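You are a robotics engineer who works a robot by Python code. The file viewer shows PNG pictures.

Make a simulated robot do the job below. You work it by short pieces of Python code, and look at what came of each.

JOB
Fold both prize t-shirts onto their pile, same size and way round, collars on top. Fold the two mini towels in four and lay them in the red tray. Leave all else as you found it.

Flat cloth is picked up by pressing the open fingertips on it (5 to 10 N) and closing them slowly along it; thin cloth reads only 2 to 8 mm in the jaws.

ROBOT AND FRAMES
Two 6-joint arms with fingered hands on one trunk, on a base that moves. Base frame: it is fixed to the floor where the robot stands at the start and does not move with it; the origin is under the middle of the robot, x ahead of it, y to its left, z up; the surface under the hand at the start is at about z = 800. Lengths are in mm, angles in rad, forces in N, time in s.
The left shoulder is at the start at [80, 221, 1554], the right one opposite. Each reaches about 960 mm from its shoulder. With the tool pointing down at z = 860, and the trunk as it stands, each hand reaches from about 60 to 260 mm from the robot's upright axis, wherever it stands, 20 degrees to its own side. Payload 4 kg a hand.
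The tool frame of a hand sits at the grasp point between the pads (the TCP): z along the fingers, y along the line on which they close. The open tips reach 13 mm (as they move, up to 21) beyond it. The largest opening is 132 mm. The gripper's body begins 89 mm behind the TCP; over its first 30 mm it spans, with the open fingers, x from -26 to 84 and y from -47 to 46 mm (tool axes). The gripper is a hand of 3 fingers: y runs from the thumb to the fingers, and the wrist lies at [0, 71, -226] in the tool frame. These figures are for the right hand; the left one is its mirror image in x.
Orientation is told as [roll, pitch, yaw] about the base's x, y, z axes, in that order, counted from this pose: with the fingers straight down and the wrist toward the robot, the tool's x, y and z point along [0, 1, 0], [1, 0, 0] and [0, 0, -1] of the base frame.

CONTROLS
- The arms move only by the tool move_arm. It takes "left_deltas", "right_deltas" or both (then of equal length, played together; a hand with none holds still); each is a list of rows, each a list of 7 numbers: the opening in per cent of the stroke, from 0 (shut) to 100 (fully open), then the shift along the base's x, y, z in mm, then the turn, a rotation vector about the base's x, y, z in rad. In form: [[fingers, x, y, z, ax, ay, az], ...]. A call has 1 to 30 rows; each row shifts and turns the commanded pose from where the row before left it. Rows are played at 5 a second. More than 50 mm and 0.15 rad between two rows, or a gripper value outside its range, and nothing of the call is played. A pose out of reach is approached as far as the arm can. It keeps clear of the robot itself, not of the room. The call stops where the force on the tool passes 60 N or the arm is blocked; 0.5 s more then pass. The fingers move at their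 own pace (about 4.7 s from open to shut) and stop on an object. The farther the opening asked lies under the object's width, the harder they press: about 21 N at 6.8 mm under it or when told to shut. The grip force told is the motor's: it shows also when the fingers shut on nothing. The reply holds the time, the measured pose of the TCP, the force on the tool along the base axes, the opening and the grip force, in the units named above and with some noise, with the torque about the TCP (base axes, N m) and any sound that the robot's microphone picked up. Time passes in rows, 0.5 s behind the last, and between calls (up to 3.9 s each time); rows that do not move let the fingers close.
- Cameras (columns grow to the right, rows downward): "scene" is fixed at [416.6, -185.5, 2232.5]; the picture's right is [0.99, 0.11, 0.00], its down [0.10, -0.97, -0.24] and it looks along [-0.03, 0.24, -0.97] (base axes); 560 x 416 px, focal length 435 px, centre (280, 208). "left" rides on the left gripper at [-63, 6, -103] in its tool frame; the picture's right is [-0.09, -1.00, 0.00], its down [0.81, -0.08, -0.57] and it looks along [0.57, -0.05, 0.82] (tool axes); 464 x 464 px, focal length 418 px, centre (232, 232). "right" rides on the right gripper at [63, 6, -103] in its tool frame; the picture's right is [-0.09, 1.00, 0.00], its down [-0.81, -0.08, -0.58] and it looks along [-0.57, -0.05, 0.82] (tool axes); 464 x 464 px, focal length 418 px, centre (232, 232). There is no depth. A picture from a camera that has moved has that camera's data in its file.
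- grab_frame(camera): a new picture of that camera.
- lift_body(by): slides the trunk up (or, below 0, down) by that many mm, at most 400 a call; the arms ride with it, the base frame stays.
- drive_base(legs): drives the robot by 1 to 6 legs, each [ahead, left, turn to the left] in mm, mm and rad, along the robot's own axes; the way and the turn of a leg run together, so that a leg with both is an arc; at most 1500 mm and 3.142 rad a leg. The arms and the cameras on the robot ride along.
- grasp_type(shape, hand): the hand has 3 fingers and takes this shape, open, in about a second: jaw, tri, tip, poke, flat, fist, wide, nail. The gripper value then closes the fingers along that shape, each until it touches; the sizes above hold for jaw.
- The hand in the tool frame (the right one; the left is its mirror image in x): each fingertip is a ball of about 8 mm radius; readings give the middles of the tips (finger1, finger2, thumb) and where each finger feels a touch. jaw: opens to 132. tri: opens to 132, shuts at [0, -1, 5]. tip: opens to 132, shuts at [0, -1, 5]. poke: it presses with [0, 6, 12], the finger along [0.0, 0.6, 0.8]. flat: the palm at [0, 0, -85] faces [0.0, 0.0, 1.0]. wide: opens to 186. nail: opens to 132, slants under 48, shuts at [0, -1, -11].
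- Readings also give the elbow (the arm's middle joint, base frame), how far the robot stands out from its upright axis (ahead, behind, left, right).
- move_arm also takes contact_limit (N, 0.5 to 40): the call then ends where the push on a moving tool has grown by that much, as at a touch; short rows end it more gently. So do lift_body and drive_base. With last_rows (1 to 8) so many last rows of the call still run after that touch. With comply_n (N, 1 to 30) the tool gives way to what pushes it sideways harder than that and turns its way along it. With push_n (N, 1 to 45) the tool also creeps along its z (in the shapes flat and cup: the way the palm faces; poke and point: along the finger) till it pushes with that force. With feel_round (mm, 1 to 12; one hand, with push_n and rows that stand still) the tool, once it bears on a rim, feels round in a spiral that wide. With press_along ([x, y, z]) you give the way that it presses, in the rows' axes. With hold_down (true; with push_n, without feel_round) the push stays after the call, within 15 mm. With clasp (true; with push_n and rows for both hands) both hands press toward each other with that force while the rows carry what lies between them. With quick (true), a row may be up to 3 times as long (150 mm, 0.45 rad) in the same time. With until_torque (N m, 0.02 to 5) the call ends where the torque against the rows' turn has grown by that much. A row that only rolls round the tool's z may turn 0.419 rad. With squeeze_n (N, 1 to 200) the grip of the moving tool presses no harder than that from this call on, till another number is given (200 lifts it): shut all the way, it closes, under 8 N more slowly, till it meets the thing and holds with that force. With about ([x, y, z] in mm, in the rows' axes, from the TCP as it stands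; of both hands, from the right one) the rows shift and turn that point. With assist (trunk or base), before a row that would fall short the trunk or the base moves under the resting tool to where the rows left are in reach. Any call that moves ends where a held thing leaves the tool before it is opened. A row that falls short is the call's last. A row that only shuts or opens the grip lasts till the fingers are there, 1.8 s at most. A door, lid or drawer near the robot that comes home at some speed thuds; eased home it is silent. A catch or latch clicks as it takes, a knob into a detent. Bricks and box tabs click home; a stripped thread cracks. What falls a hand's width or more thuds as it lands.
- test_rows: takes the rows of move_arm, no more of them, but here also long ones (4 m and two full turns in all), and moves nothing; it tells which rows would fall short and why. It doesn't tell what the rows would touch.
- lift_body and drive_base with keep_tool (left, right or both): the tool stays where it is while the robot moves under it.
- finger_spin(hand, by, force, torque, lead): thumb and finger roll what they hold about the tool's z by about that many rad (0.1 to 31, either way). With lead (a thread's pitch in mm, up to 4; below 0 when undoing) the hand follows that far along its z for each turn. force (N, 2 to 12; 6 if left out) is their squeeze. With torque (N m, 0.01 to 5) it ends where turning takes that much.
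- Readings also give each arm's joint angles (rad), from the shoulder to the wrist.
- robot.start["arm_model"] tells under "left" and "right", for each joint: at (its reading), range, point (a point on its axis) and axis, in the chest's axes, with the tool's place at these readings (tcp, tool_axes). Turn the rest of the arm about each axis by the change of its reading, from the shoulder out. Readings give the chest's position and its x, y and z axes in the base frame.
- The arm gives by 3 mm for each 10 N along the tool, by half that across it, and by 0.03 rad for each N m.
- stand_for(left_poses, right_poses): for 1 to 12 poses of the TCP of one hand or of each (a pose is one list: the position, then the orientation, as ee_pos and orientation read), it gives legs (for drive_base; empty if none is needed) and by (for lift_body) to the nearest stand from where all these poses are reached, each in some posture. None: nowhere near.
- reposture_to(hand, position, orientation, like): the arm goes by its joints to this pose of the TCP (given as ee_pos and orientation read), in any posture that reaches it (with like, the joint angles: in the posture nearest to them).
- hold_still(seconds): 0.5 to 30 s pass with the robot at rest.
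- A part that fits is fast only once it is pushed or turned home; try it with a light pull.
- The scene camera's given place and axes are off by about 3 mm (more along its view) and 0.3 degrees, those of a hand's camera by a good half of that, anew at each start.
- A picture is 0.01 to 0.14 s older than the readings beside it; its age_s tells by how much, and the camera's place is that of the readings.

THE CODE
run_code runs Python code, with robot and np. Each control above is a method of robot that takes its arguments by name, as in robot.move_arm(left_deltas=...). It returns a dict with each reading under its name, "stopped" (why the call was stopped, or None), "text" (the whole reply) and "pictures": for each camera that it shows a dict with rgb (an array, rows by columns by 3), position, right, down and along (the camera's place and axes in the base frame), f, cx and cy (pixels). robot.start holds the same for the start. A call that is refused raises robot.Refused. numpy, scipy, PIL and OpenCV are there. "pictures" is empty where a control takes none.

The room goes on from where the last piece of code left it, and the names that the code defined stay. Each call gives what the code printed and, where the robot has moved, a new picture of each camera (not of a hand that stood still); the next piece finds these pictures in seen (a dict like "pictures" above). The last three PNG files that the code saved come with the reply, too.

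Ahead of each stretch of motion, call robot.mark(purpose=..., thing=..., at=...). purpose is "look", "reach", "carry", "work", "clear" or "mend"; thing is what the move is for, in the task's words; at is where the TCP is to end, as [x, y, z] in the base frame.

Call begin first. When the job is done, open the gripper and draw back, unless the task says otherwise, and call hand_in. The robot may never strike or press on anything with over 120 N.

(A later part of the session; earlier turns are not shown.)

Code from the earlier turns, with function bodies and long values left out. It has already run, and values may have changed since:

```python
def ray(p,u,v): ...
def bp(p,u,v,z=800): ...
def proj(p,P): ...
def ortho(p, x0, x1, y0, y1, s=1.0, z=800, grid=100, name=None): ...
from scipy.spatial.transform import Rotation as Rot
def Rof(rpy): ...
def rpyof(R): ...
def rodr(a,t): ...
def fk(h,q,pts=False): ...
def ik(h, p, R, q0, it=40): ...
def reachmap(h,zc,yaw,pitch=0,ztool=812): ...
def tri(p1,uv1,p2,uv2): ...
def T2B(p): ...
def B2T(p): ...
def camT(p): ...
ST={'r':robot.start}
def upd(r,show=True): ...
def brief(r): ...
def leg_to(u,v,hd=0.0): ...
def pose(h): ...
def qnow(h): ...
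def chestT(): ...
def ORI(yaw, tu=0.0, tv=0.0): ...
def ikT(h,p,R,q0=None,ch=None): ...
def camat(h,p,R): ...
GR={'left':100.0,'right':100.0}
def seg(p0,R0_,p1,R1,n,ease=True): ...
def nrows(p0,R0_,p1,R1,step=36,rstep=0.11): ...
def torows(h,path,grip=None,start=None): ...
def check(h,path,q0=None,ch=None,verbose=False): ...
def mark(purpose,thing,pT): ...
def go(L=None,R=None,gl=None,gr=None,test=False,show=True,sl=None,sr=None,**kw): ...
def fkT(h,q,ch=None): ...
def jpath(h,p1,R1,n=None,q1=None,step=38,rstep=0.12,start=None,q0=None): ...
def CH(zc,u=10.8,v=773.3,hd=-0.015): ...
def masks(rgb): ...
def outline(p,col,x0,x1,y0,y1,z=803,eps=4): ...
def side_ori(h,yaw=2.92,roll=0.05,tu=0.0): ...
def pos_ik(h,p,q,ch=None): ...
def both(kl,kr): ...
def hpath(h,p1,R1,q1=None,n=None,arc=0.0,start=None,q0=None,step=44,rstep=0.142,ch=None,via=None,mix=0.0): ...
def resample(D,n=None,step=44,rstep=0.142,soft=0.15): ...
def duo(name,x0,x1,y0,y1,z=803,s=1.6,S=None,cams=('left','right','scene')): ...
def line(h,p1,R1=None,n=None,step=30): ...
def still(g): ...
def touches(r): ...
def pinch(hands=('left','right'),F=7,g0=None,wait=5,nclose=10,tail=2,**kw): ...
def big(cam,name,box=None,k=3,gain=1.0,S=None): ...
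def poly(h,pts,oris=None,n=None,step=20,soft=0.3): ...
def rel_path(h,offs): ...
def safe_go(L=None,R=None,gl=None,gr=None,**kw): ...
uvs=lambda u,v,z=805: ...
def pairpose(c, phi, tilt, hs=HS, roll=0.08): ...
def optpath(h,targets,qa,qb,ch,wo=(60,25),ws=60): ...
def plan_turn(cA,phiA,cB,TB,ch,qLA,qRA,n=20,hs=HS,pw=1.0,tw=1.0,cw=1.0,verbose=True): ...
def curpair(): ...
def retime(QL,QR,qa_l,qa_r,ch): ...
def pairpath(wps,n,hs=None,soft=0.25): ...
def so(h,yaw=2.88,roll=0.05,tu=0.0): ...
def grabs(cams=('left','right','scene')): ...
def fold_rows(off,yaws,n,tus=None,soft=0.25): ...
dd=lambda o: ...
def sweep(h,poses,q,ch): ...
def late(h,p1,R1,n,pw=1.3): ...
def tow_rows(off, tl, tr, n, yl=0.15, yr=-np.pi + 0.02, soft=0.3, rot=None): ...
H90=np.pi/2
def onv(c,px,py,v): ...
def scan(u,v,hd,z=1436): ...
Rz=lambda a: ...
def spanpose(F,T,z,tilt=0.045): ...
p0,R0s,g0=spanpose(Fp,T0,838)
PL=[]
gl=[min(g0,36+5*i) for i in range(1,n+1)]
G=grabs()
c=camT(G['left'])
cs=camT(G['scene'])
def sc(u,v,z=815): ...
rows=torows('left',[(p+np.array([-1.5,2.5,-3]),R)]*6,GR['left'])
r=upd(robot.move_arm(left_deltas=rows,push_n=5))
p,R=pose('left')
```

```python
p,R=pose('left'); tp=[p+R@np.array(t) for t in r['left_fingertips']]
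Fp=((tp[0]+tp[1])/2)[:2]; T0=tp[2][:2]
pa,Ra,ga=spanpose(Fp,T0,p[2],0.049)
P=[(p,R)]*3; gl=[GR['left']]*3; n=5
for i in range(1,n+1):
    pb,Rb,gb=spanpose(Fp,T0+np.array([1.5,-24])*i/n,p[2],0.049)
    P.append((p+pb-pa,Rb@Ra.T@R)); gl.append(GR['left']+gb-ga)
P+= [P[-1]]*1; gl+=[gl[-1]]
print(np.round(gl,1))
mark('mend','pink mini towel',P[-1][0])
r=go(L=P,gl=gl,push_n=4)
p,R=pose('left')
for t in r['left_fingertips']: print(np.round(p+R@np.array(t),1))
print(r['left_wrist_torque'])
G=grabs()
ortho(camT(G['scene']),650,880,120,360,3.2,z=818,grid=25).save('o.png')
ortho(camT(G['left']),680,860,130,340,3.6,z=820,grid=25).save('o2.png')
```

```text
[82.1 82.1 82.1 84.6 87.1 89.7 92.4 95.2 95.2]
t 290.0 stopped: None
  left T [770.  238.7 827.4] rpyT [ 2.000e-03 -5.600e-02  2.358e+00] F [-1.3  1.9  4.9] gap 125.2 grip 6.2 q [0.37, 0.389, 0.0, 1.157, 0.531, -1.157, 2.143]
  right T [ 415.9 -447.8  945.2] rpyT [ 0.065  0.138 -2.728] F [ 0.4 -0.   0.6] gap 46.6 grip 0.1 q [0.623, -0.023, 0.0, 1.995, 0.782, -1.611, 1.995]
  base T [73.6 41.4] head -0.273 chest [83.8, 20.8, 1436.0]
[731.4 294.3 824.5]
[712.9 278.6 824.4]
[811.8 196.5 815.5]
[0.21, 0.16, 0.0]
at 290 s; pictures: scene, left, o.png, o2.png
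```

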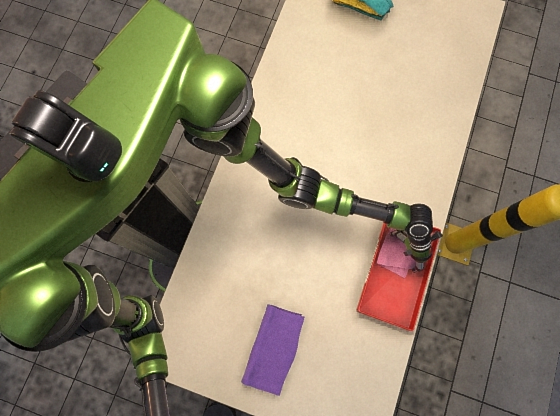

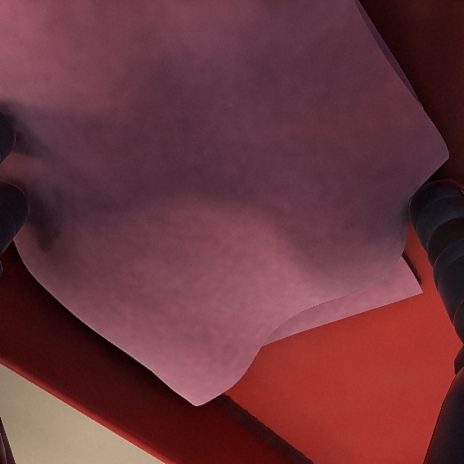

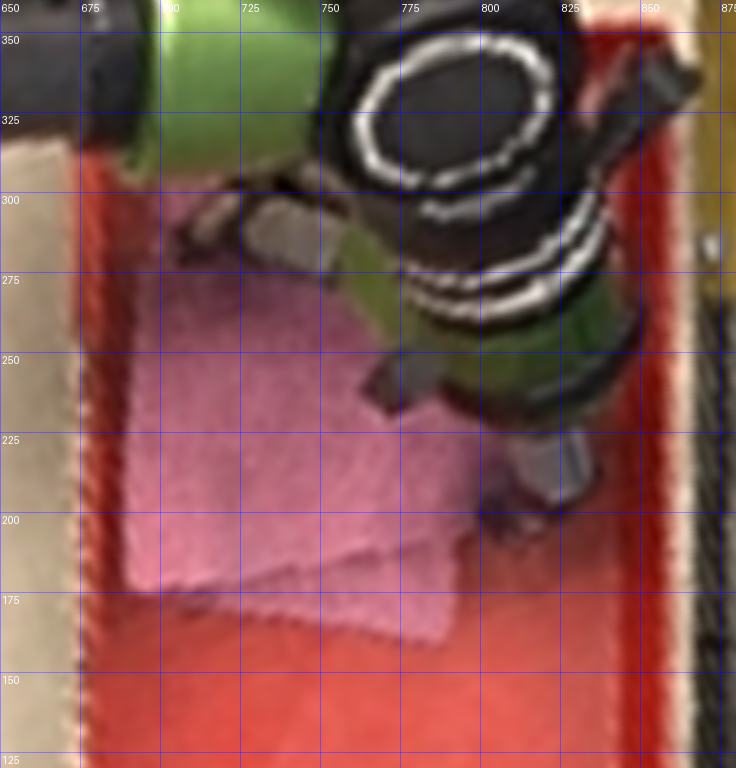

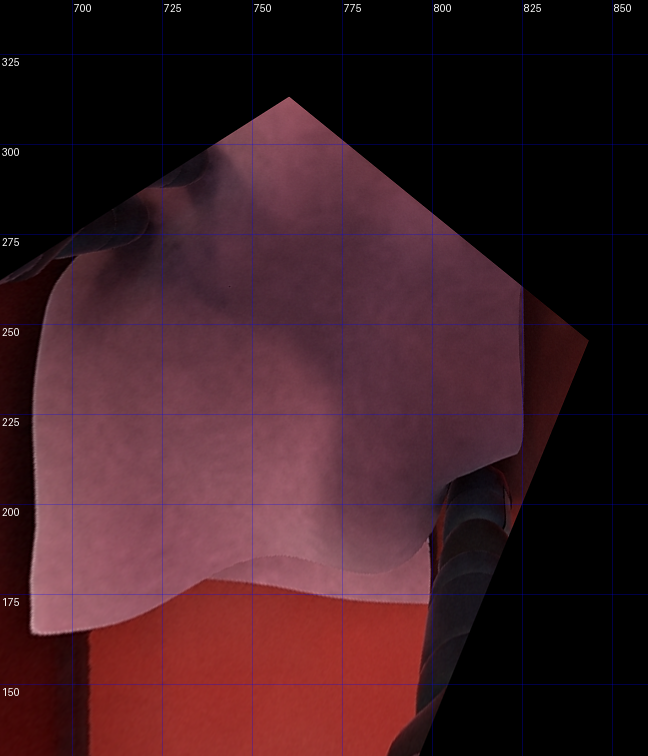

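```python
print(r['left_fingertips'], r['text'].split('right_ee_pos')[0])
big('left','l.png',(300,100,464,330),5,1.7,G)
px=proj(camT(G['scene']),np.array([790,210,815.])); x,y=int(px[0]),int(px[1])
big('scene','s.png',(x-35,y-30,x+30,y+30),13,1.3,G)
```

```text
[[-12.2, 66.4, 6.6], [12.0, 68.4, 6.9], [0.4, -59.9, 8.6]] time_s: 290.0
left_ee_pos: [804.4, 53.6, 827.4]
left_orientation: [0.002, -0.056, 2.124]
left_force: [-0.8, 2.1, 4.9]
left_wrist_torque: [0.21, 0.16, 0.0]
left_finger_gap: 125.2
left_grasp_force: 6.2
left_shape: jaw
left_fingertips: [[-12.2, 66.4, 6.6], [12.0, 68.4, 6.9], [0.4, -59.9, 8.6]]
left_joint angles: [0.37, 0.389, 0.0, 1.157, 0.531, -1.157, 2.143]
left_elbow: [435.0, 151.0, 1104.0]
at 290 s; pictures: l.png, s.png
```

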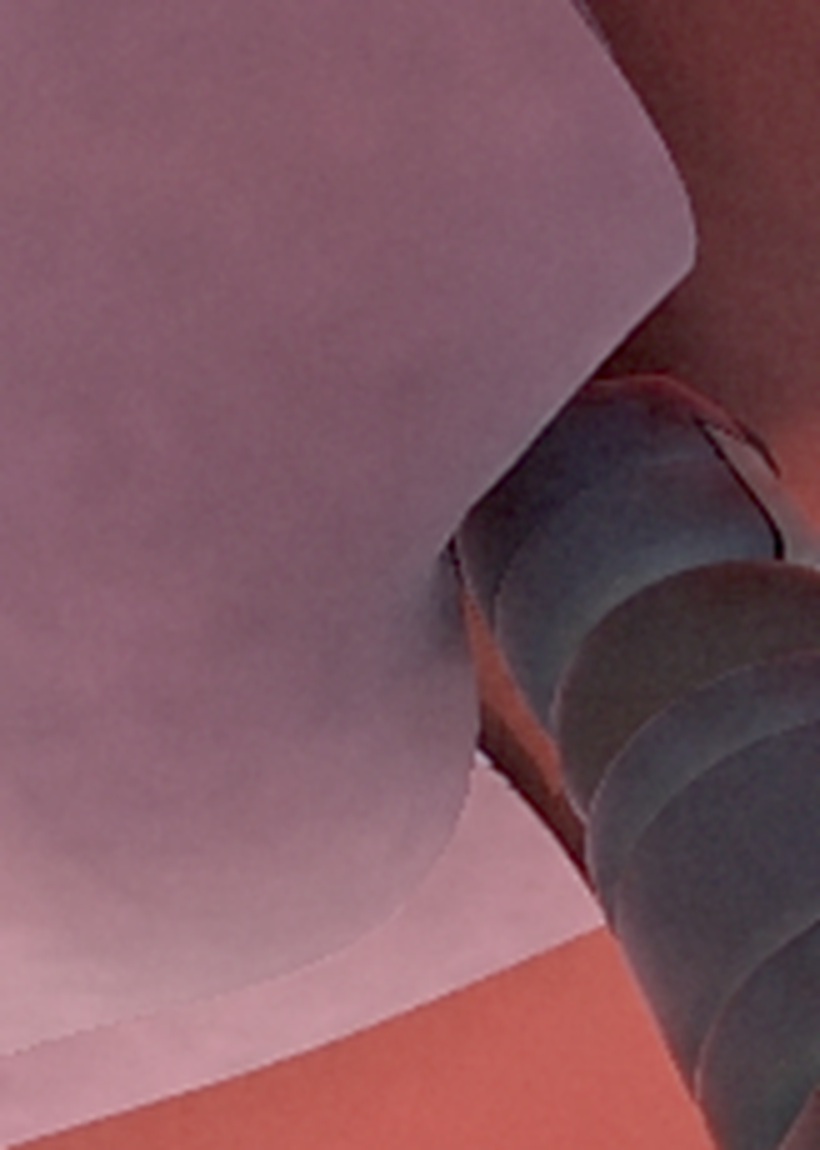

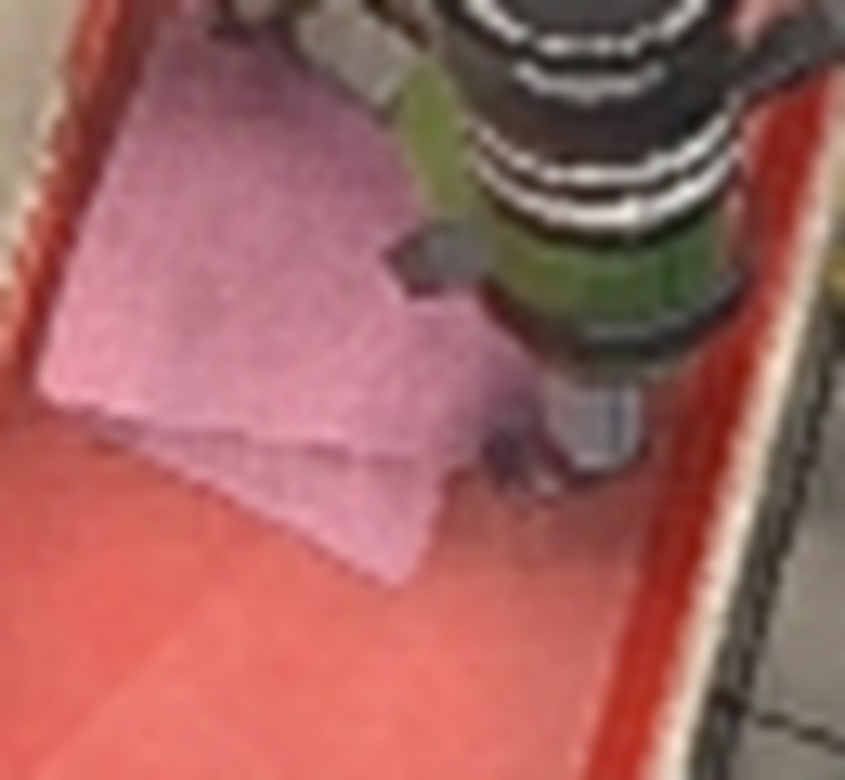

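```python
p,R=pose('left')
mark('clear','pink mini towel',(p[0],p[1]-10,915))
P=[(p+np.array(d,float),R) for d in [(0,0,3),(0,0,8),(0,0,16),(0,0,28),(0,-2,45),(0,-5,64),(0,-8,79),(0,-10,88)]]
r=safe_go(L=P)
G=grabs()
ortho(camT(G['scene']),650,880,120,360,3.2,z=820,grid=25).save('o.png')
ortho(camT(G['left']),670,860,130,350,3.6,z=822,grid=25).save('o2.png')
big('left','l.png',None,2,1.3,G)
```

```text
left (np.True_, np.float64(0.641), np.float64(0.05))
t 292.5 stopped: None
  left T [771.2 228.5 913.5] rpyT [-2.000e-03 -4.500e-02  2.358e+00] F [-0.2  0.5 -0.4] gap 125.2 grip 0.0 q [0.353, 0.379, 0.0, 1.424, 0.49, -1.365, 2.285]
  right T [ 416.3 -448.   945.1] rpyT [ 0.065  0.138 -2.728] F [0.3 0.3 0.4] gap 46.6 grip 0.1 q [0.623, -0.023, 0.0, 1.997, 0.784, -1.613, 1.995]
  base T [73.6 41.4] head -0.273 chest [84.8, 20.5, 1435.9]
at 293 s; pictures: scene, left, o.png, o2.png, l.png
```

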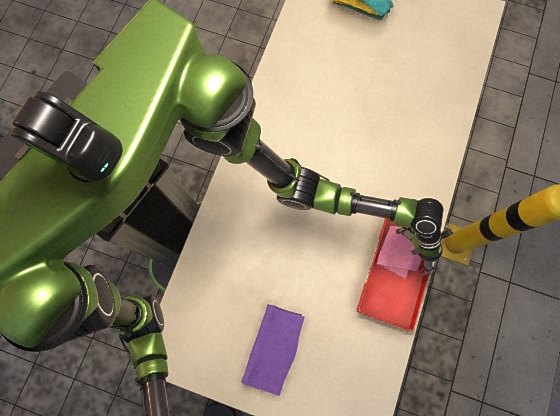

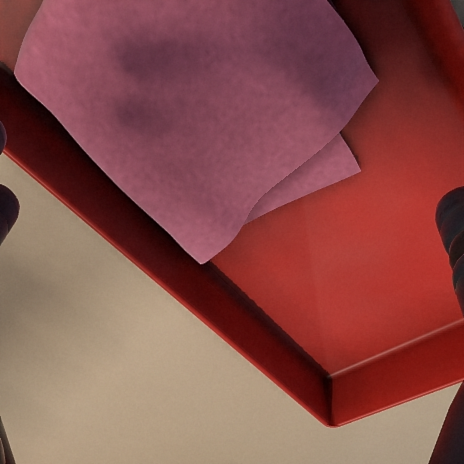

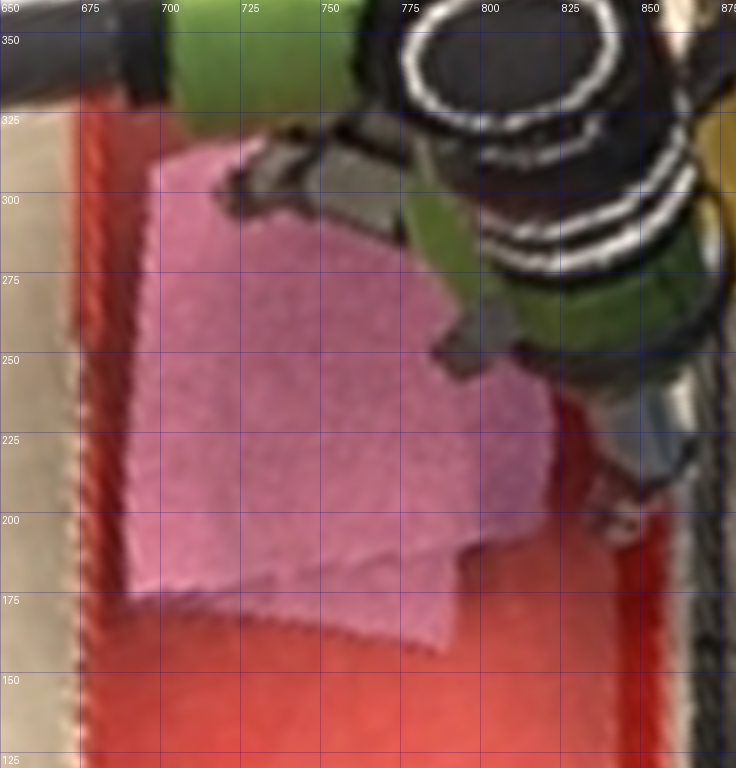

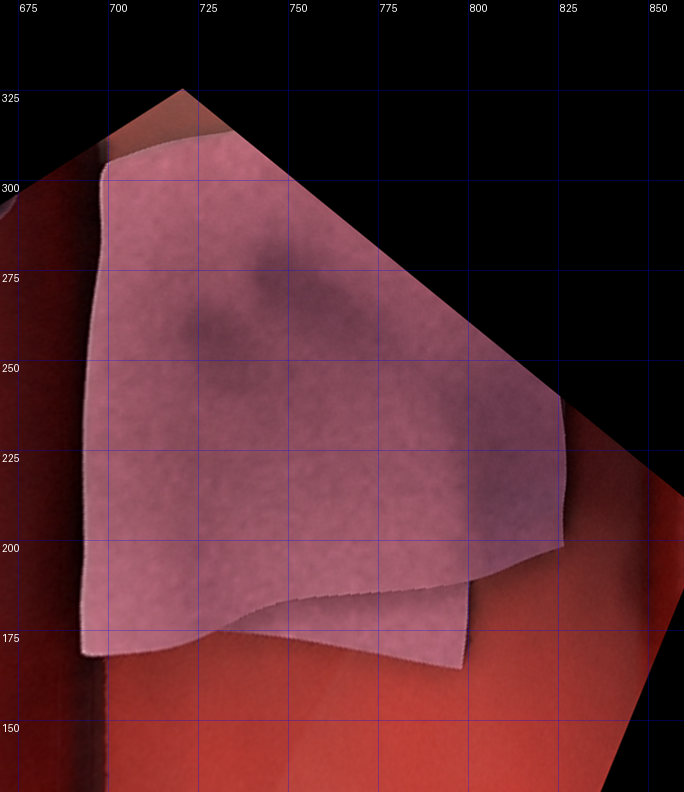

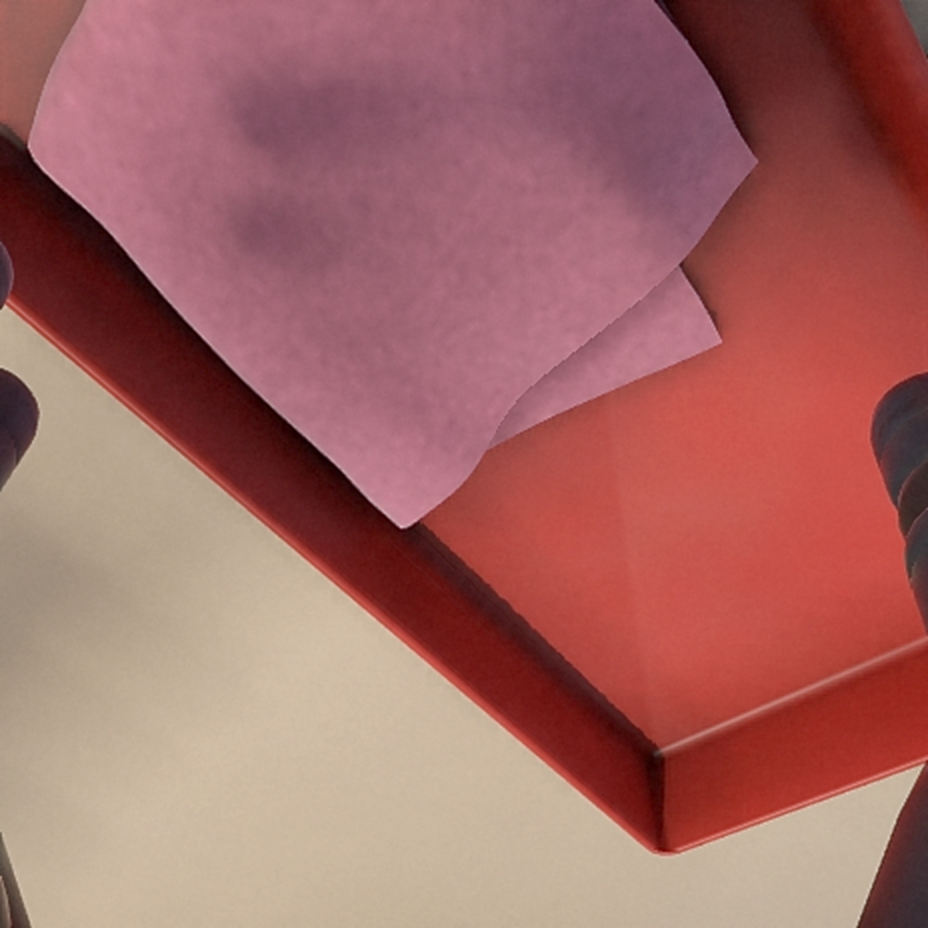

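```python
duo('d.png',370,570,-350,-30,z=809,s=2.6,S=G,cams=('right','scene'))
big('right','r.png',(0,180,260,464),3,1.3,G)
```

```text
at 293 s; pictures: d.png, r.png
```

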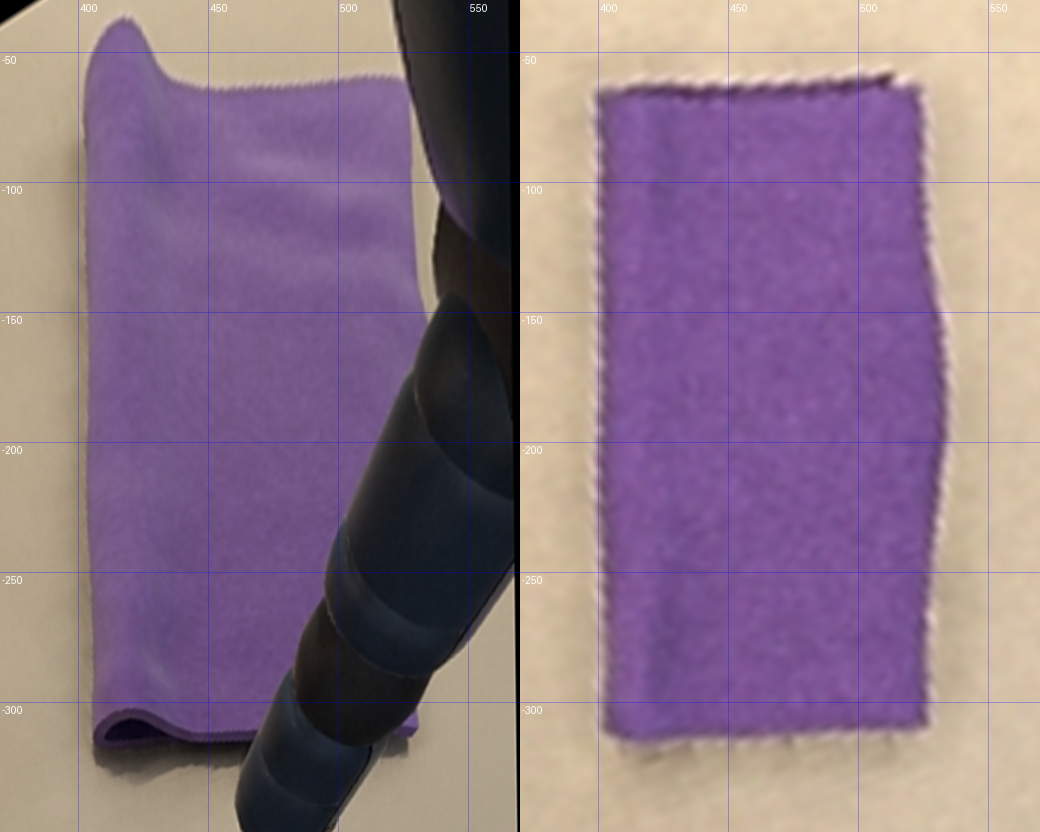

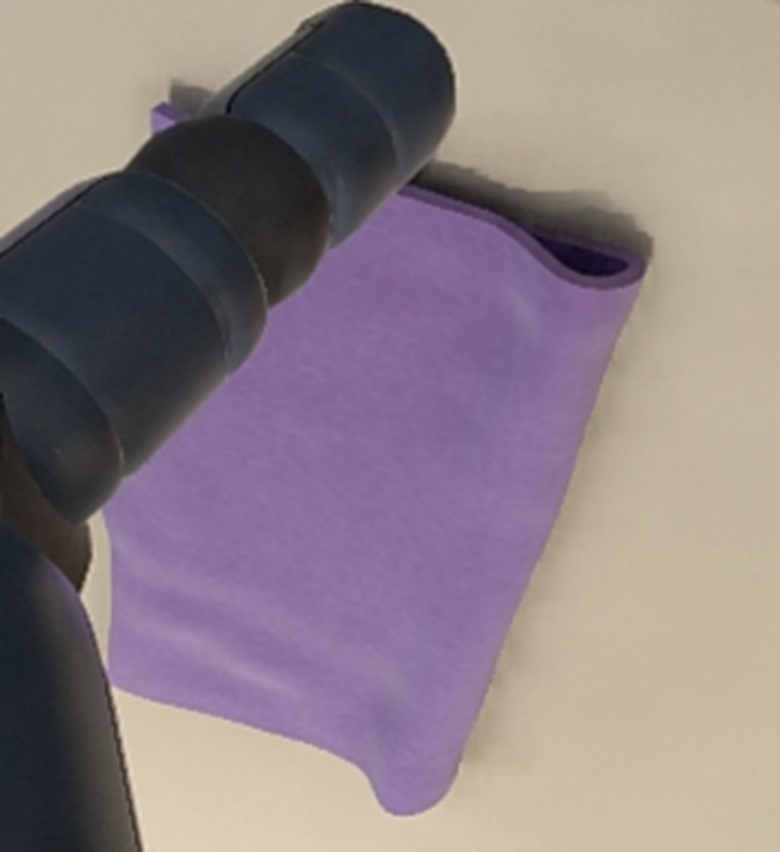

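```python
print(ST['r']['time_s'],pose('left')[0],GR)
RL=ORI(H90+0.03)
tgt=np.array([482,-196,826.])
PL=poly('left',[(715,140,920),(600,-20,900),(510,-155,865),(485,-191,845),tgt],[ORI(2.2),ORI(1.9),ORI(1.65),RL,RL],n=17,soft=0.5)
gl=[max(45,GR['left']-4.5*i) for i in range(1,18)]
print([np.round(p).astype(int).tolist() for p,_ in PL])
print(check('left',PL)); t=go(L=PL,gl=gl,test=True)
```

```text
292.5 [771.24697445 228.45547576 913.5       ] {'left': 95.17248113333248, 'right': 36.0}
[[762, 213, 915], [749, 194, 916], [735, 172, 918], [719, 146, 920], [699, 118, 917], [678, 88, 914], [655, 57, 910], [632, 24, 906], [608, -9, 901], [586, -41, 895], [565, -73, 886], [545, -103, 879], [526, -130, 871], [510, -155, 865], [496, -175, 854], [485, -191, 843], [482, -196, 826]]
(np.True_, np.float64(0.572), np.float64(0.09), array([-0.64804361,  0.17838758,  1.43730451,  0.44222323, -1.06036479,
        2.41591723]))
every row is in reach
left fingertips at the last pose, as now bent (base frame): [[449.0, -235.0, 821.0], [426.0, -230.0, 821.0], [408.0, -373.0, 822.0]]
at 293 s; pictures: scene
```

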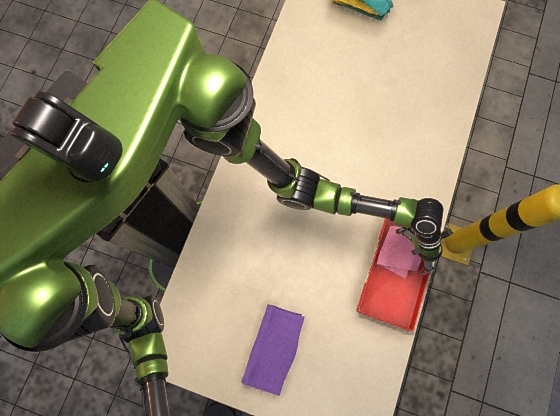

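```python
mark('reach','purple mini towel',tgt)
r=safe_go(L=PL,gl=gl)
assert r['stopped'] is None and np.linalg.norm(pose('left')[0]-tgt)<5
mark('work','purple mini towel',(482,-196,817))
r=pinch(hands=('left',),F=8)
G=grabs()
big('right','r.png',(0,150,300,464),3,1.3,G)
px=proj(camT(G['scene']),np.array([470,-188,810.])); x,y=int(px[0]),int(px[1])
big('scene','s.png',(x-50,y-55,x+50,y+55),8,1.1,G)
```

```text
left (np.True_, np.float64(0.572), np.float64(0.09))
t 297.1 stopped: None
  left T [ 481.8 -195.6  826.3] rpyT [ 0.002 -0.005  1.602] F [-0.4  0.2 -0.2] gap 58.4 grip 0.1 q [-0.653, 0.171, 0.0, 1.452, 0.435, -1.068, 2.426]
  right T [ 416.  -448.9  944.7] rpyT [ 0.065  0.138 -2.728] F [ 0.4 -0.2  0.8] gap 46.6 grip 0.1 q [0.623, -0.023, 0.0, 1.995, 0.782, -1.611, 1.995]
  base T [73.6 41.4] head -0.273 chest [83.6, 19.5, 1435.9]
t 302.2 stopped: None
  left T [ 482.3 -196.1  816.4] rpyT [ 0.    -0.003  1.601] F [0.4 0.9 7.5] gap 16.8 grip 21.2 q [-0.653, 0.176, 0.0, 1.417, 0.44, -1.038, 2.41]
  right T [ 415.9 -448.5  945.1] rpyT [ 0.065  0.138 -2.728] F [0.1 0.1 0.7] gap 46.6 grip 0.1 q [0.621, -0.021, 0.0, 1.995, 0.782, -1.611, 1.995]
  base T [73.7 41.4] head -0.273 chest [83.2, 20.2, 1435.9]
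    left_fingertips: [[-12.2, 11.3, 2.4], [11.7, 10.1, 3.1], [0.1, -10.5, -0.4]]
    right_fingertips: [[11.6, 30.2, 4.6], [-12.5, 30.6, 5.5], [-0.6, -33.4, 3.4]]
at 302 s; pictures: scene, left, r.png, s.png
```

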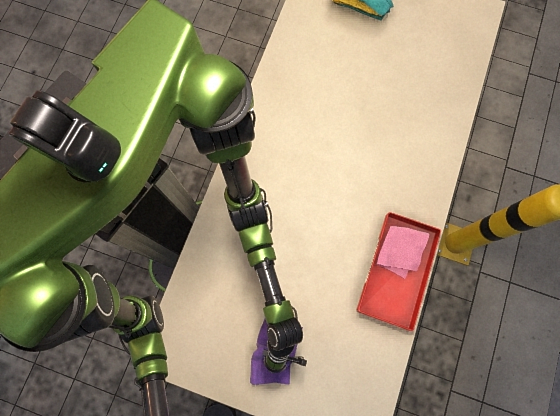

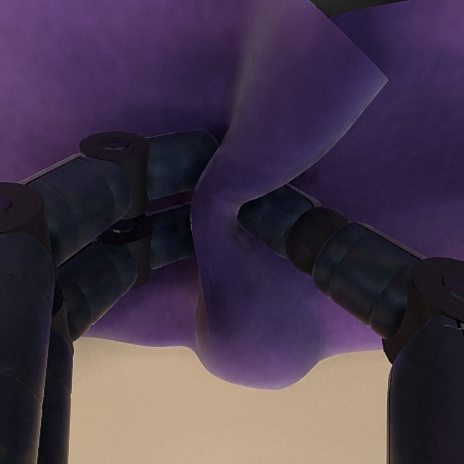

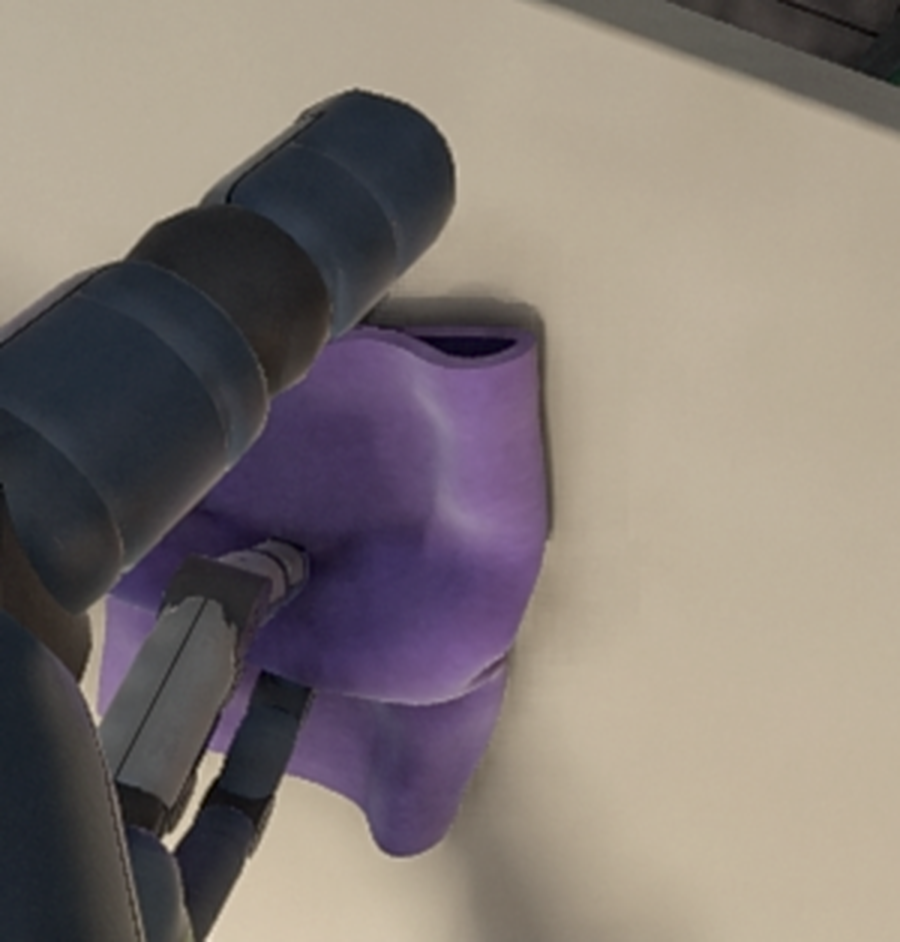

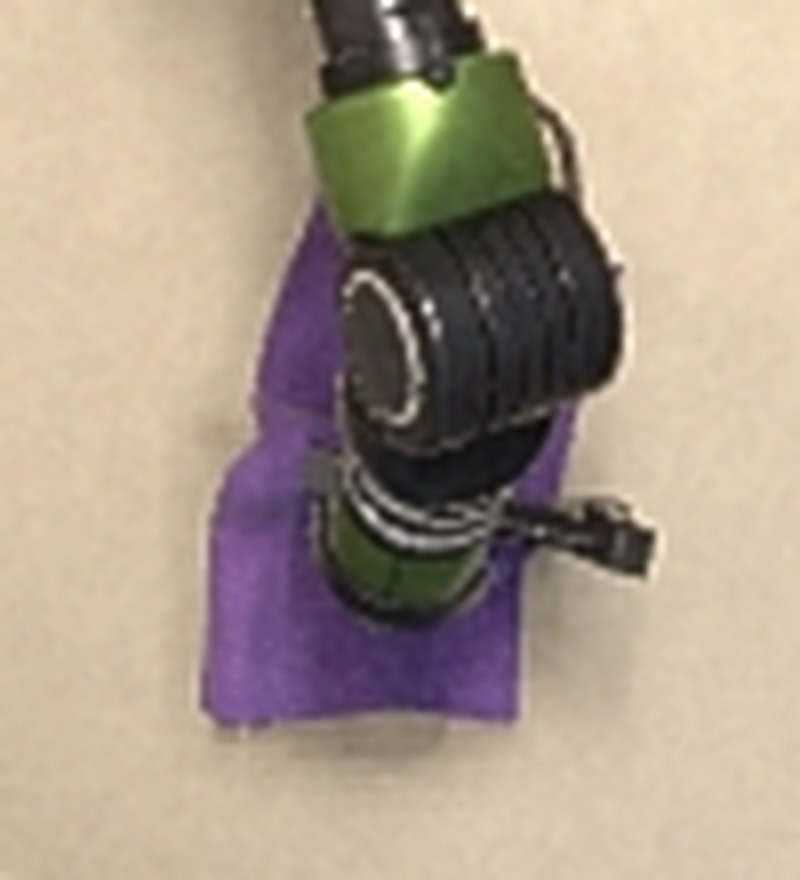

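```python
duo('d.png',370,570,-350,-30,z=809,s=2.6,S=G,cams=('right','scene'))
ortho(camT(G['scene']),650,880,-20,360,2.4,z=820,grid=25).save('o.png')
```

```text
at 302 s; pictures: d.png, o.png
```

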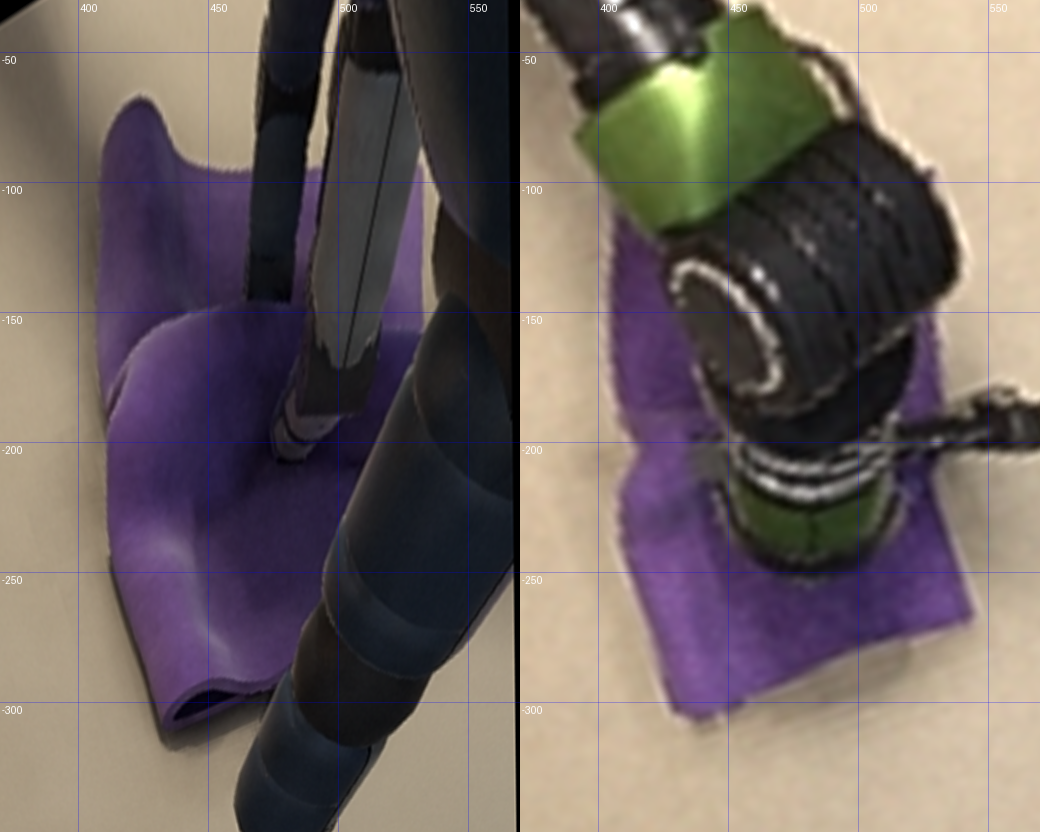

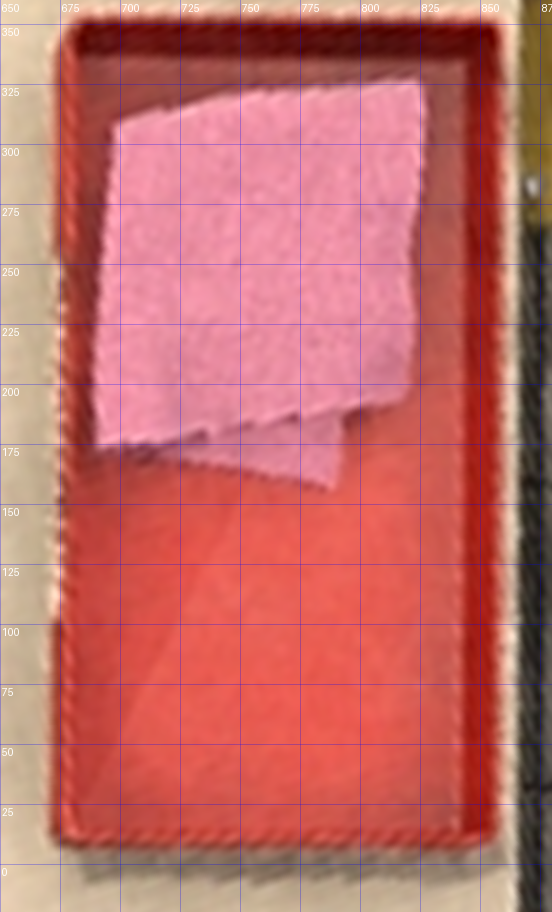

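```python
A=np.array([528,-259.]); B=np.array([453,-283.])
def rpose(A,B,zt,lean=0.4):
    # thumb over A, the lower (outer) finger over B, both tips' centres at height zt
    from scipy.optimize import least_squares
    def mk(x):
        yaw,pit,half=x[3:6]
        R=Rof([0,0,yaw])@Rot.from_rotvec([pit,0,0]).as_matrix()@Rot.from_rotvec([0,-lean,0]).as_matrix()
        return x[:3],R,half
    def f(x):
        p,R,half=mk(x)
        return np.r_[p+R@np.array([0,-half-1,4])-np.r_[A,zt], p+R@np.array([12,half,5])-np.r_[B,zt]]
    s=least_squares(f,[488,-266,zt+5,-2.95,0,40]); return mk(s.x)+(s.x,)
pR,RR,half,x=rpose(A,B,814)
print(pR,x,RR[:,2],[np.round(pR+RR@np.array(t)) for t in ([0,-half-1,4],[12,half,5],[-12,half,5],[0,71,-226],[63,6,-103])])
gR=(2*half+1-16.5)/1.31; print(gR)
piv=np.array([482,-207,0.])
def rotp(th,z=0):
    Rz_=Rz(th); return (piv+Rz_@(pR-piv)+[0,0,z],Rz_@RR)
print(ikT('right',pR,RR),ikT('right',*rotp(-0.38)))
P1=poly('right',[(455,-375,905),pR+[-3,-28,40],pR+[0,-3,14],pR+[0,0,9]],[Rot.from_rotvec(0.5*Rot.from_matrix(RR@pose('right')[1].T).as_rotvec()).as_matrix()@pose('right')[1],RR,RR,RR],n=11,soft=0.6)
print(check('right',P1))
t=go(R=P1+[rotp(-0.38*k/6) for k in range(7)],gr=gR,test=True)
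```

```text
[ 489.81361493 -267.28880303  820.50045326] [ 4.89813615e+02 -2.67288803e+02  8.20500453e+02 -2.96772030e+00
 -7.17611579e-02  3.84101529e+01] [-0.1324124   0.37212208 -0.91869043] [array([ 528., -259.,  814.]), array([ 453., -283.,  814.]), array([ 450., -261.,  823.]), array([ 450., -364., 1033.]), array([ 506., -364.,  891.])]
46.809393765934985
(array([ 0.1637397 ,  0.04851726,  1.54178875,  0.65540712, -1.27040143,
        2.59354451]), np.True_, np.float64(0.408425490852264)) (array([ 0.17228904, -0.11274492,  1.71565043,  0.50997524, -1.0738857 ,
        2.93673234]), np.True_, np.float64(0.06523765820593397))
(np.True_, np.float64(0.389), np.float64(0.09), array([ 0.16370512,  0.04666709,  1.57017985,  0.65058837, -1.29146065,
        2.6104019 ]))
every row is in reach
right fingertips at the last pose, as now bent (base frame): [[360.0, -362.0, 813.0], [370.0, -342.0, 823.0], [423.0, -380.0, 814.0]]
at 302 s; pictures: scene
```

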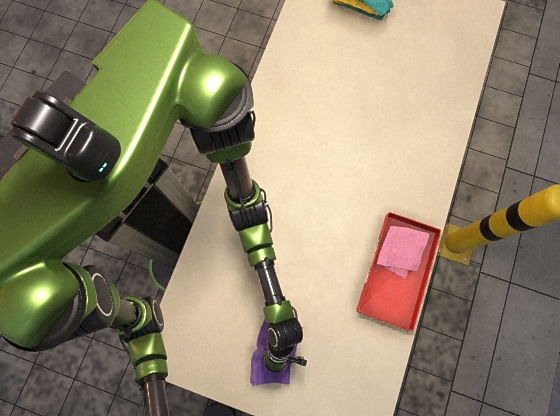

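```python
mark('mend','purple mini towel',pR)
r=safe_go(R=P1,gr=list(np.linspace(36,gR,4)[1:])+[gR]*8)
G=grabs()
p,R=pose('right')
for t in r['right_fingertips']: print(np.round(p+R@np.array(t),1))
big('right','r.png',None,2,1.5,G)
ortho(camT(G['right']),390,570,-330,-170,4,z=808,grid=25).save('o.png')
```

```text
right (np.True_, np.float64(0.389), np.float64(0.09))
t 305.0 stopped: None
  left T [ 482.3 -196.   816.4] rpyT [ 0.    -0.003  1.601] F [0.1 0.6 7.5] gap 16.8 grip 20.9 q [-0.653, 0.176, 0.0, 1.417, 0.44, -1.038, 2.41]
  right T [ 489.5 -267.   829.1] rpyT [-0.4   -0.073 -2.97 ] F [ 0.2 -1.2  0.9] gap 60.8 grip 0.1 q [0.166, 0.035, 0.0, 1.588, 0.649, -1.295, 2.613]
  base T [73.6 41.4] head -0.273 chest [83.6, 20.3, 1435.9]
[ 453.2 -282.9  823. ]
[ 451.1 -259.9  831.6]
[ 528.5 -258.   821.9]
at 305 s; pictures: scene, right, r.png, o.png
```

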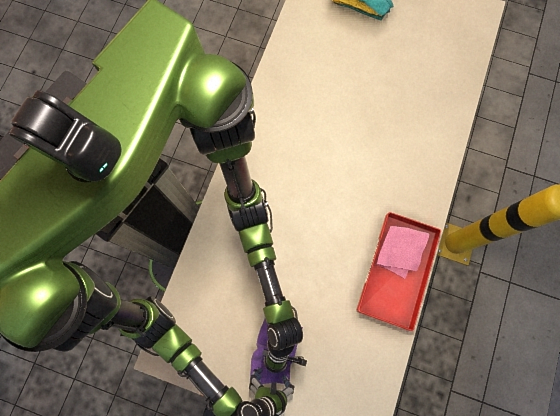

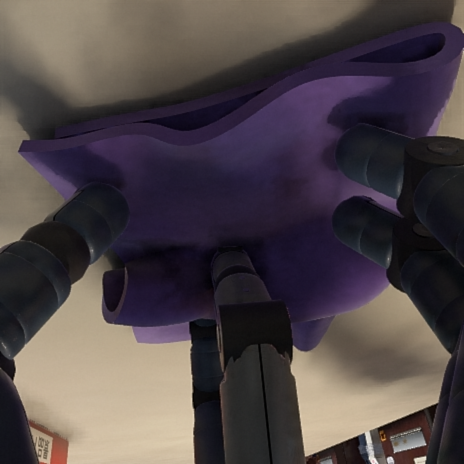

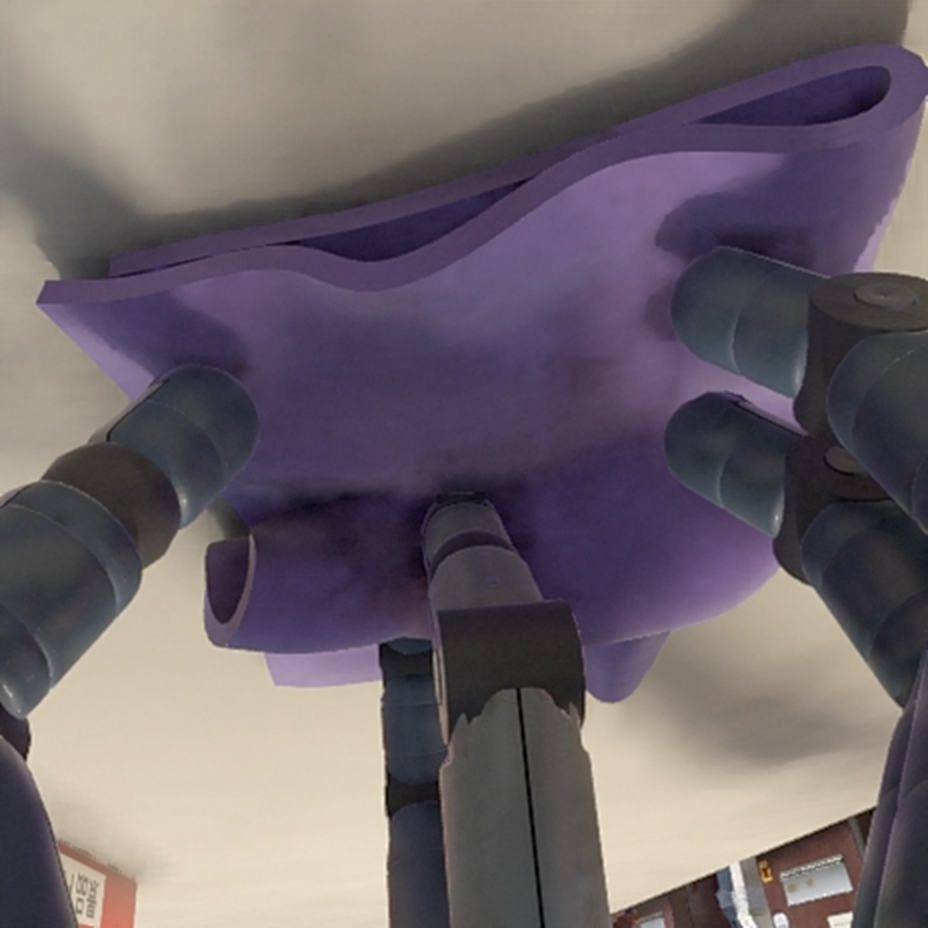

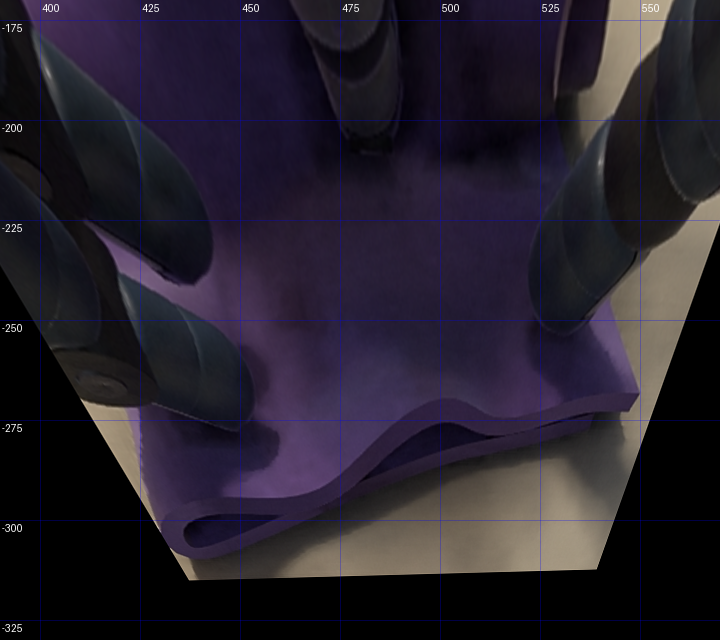

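```python
pR=pR+np.array([-3,-0.5,0])
P=[rotp(0,4),rotp(0,1),rotp(0,1),rotp(0,1)]+[rotp(-0.37*k,1) for k in (0.1,0.25,0.43,0.62,0.8,0.93,1.0)]
mark('mend','purple mini towel',P[-1][0])
r=go(R=P,push_n=4,press_along=[0,0,-1])
G=grabs()
p,R=pose('right')
for t in r['right_fingertips']: print(np.round(p+R@np.array(t),1))
big('right','r.png',None,2,1.5,G)
big('left','l.png',None,2,1.5,G)
ortho(camT(G['right']),390,570,-330,-170,4,z=808,grid=25).save('o.png')
```

```text
t 307.8 stopped: None
  left T [ 482.3 -196.   816.7] rpyT [-0.002 -0.003  1.601] F [-0.1  0.7  7.9] gap 15.2 grip 21.0 q [-0.653, 0.176, 0.0, 1.417, 0.442, -1.038, 2.41]
  right T [ 465.1 -266.   821.7] rpyT [-0.405 -0.068  2.946] F [ 1.2 -0.2  3.3] gap 61.6 grip 0.1 q [0.185, -0.126, 0.0, 1.733, 0.529, -1.084, 2.915]
  base T [73.6 41.4] head -0.273 chest [83.1, 20.8, 1435.9]
[ 424.4 -267.4  815.5]
[ 431.7 -245.6  824.1]
[ 504.6 -271.6  814.7]
at 308 s; pictures: scene, right, r.png, l.png, o.png
```

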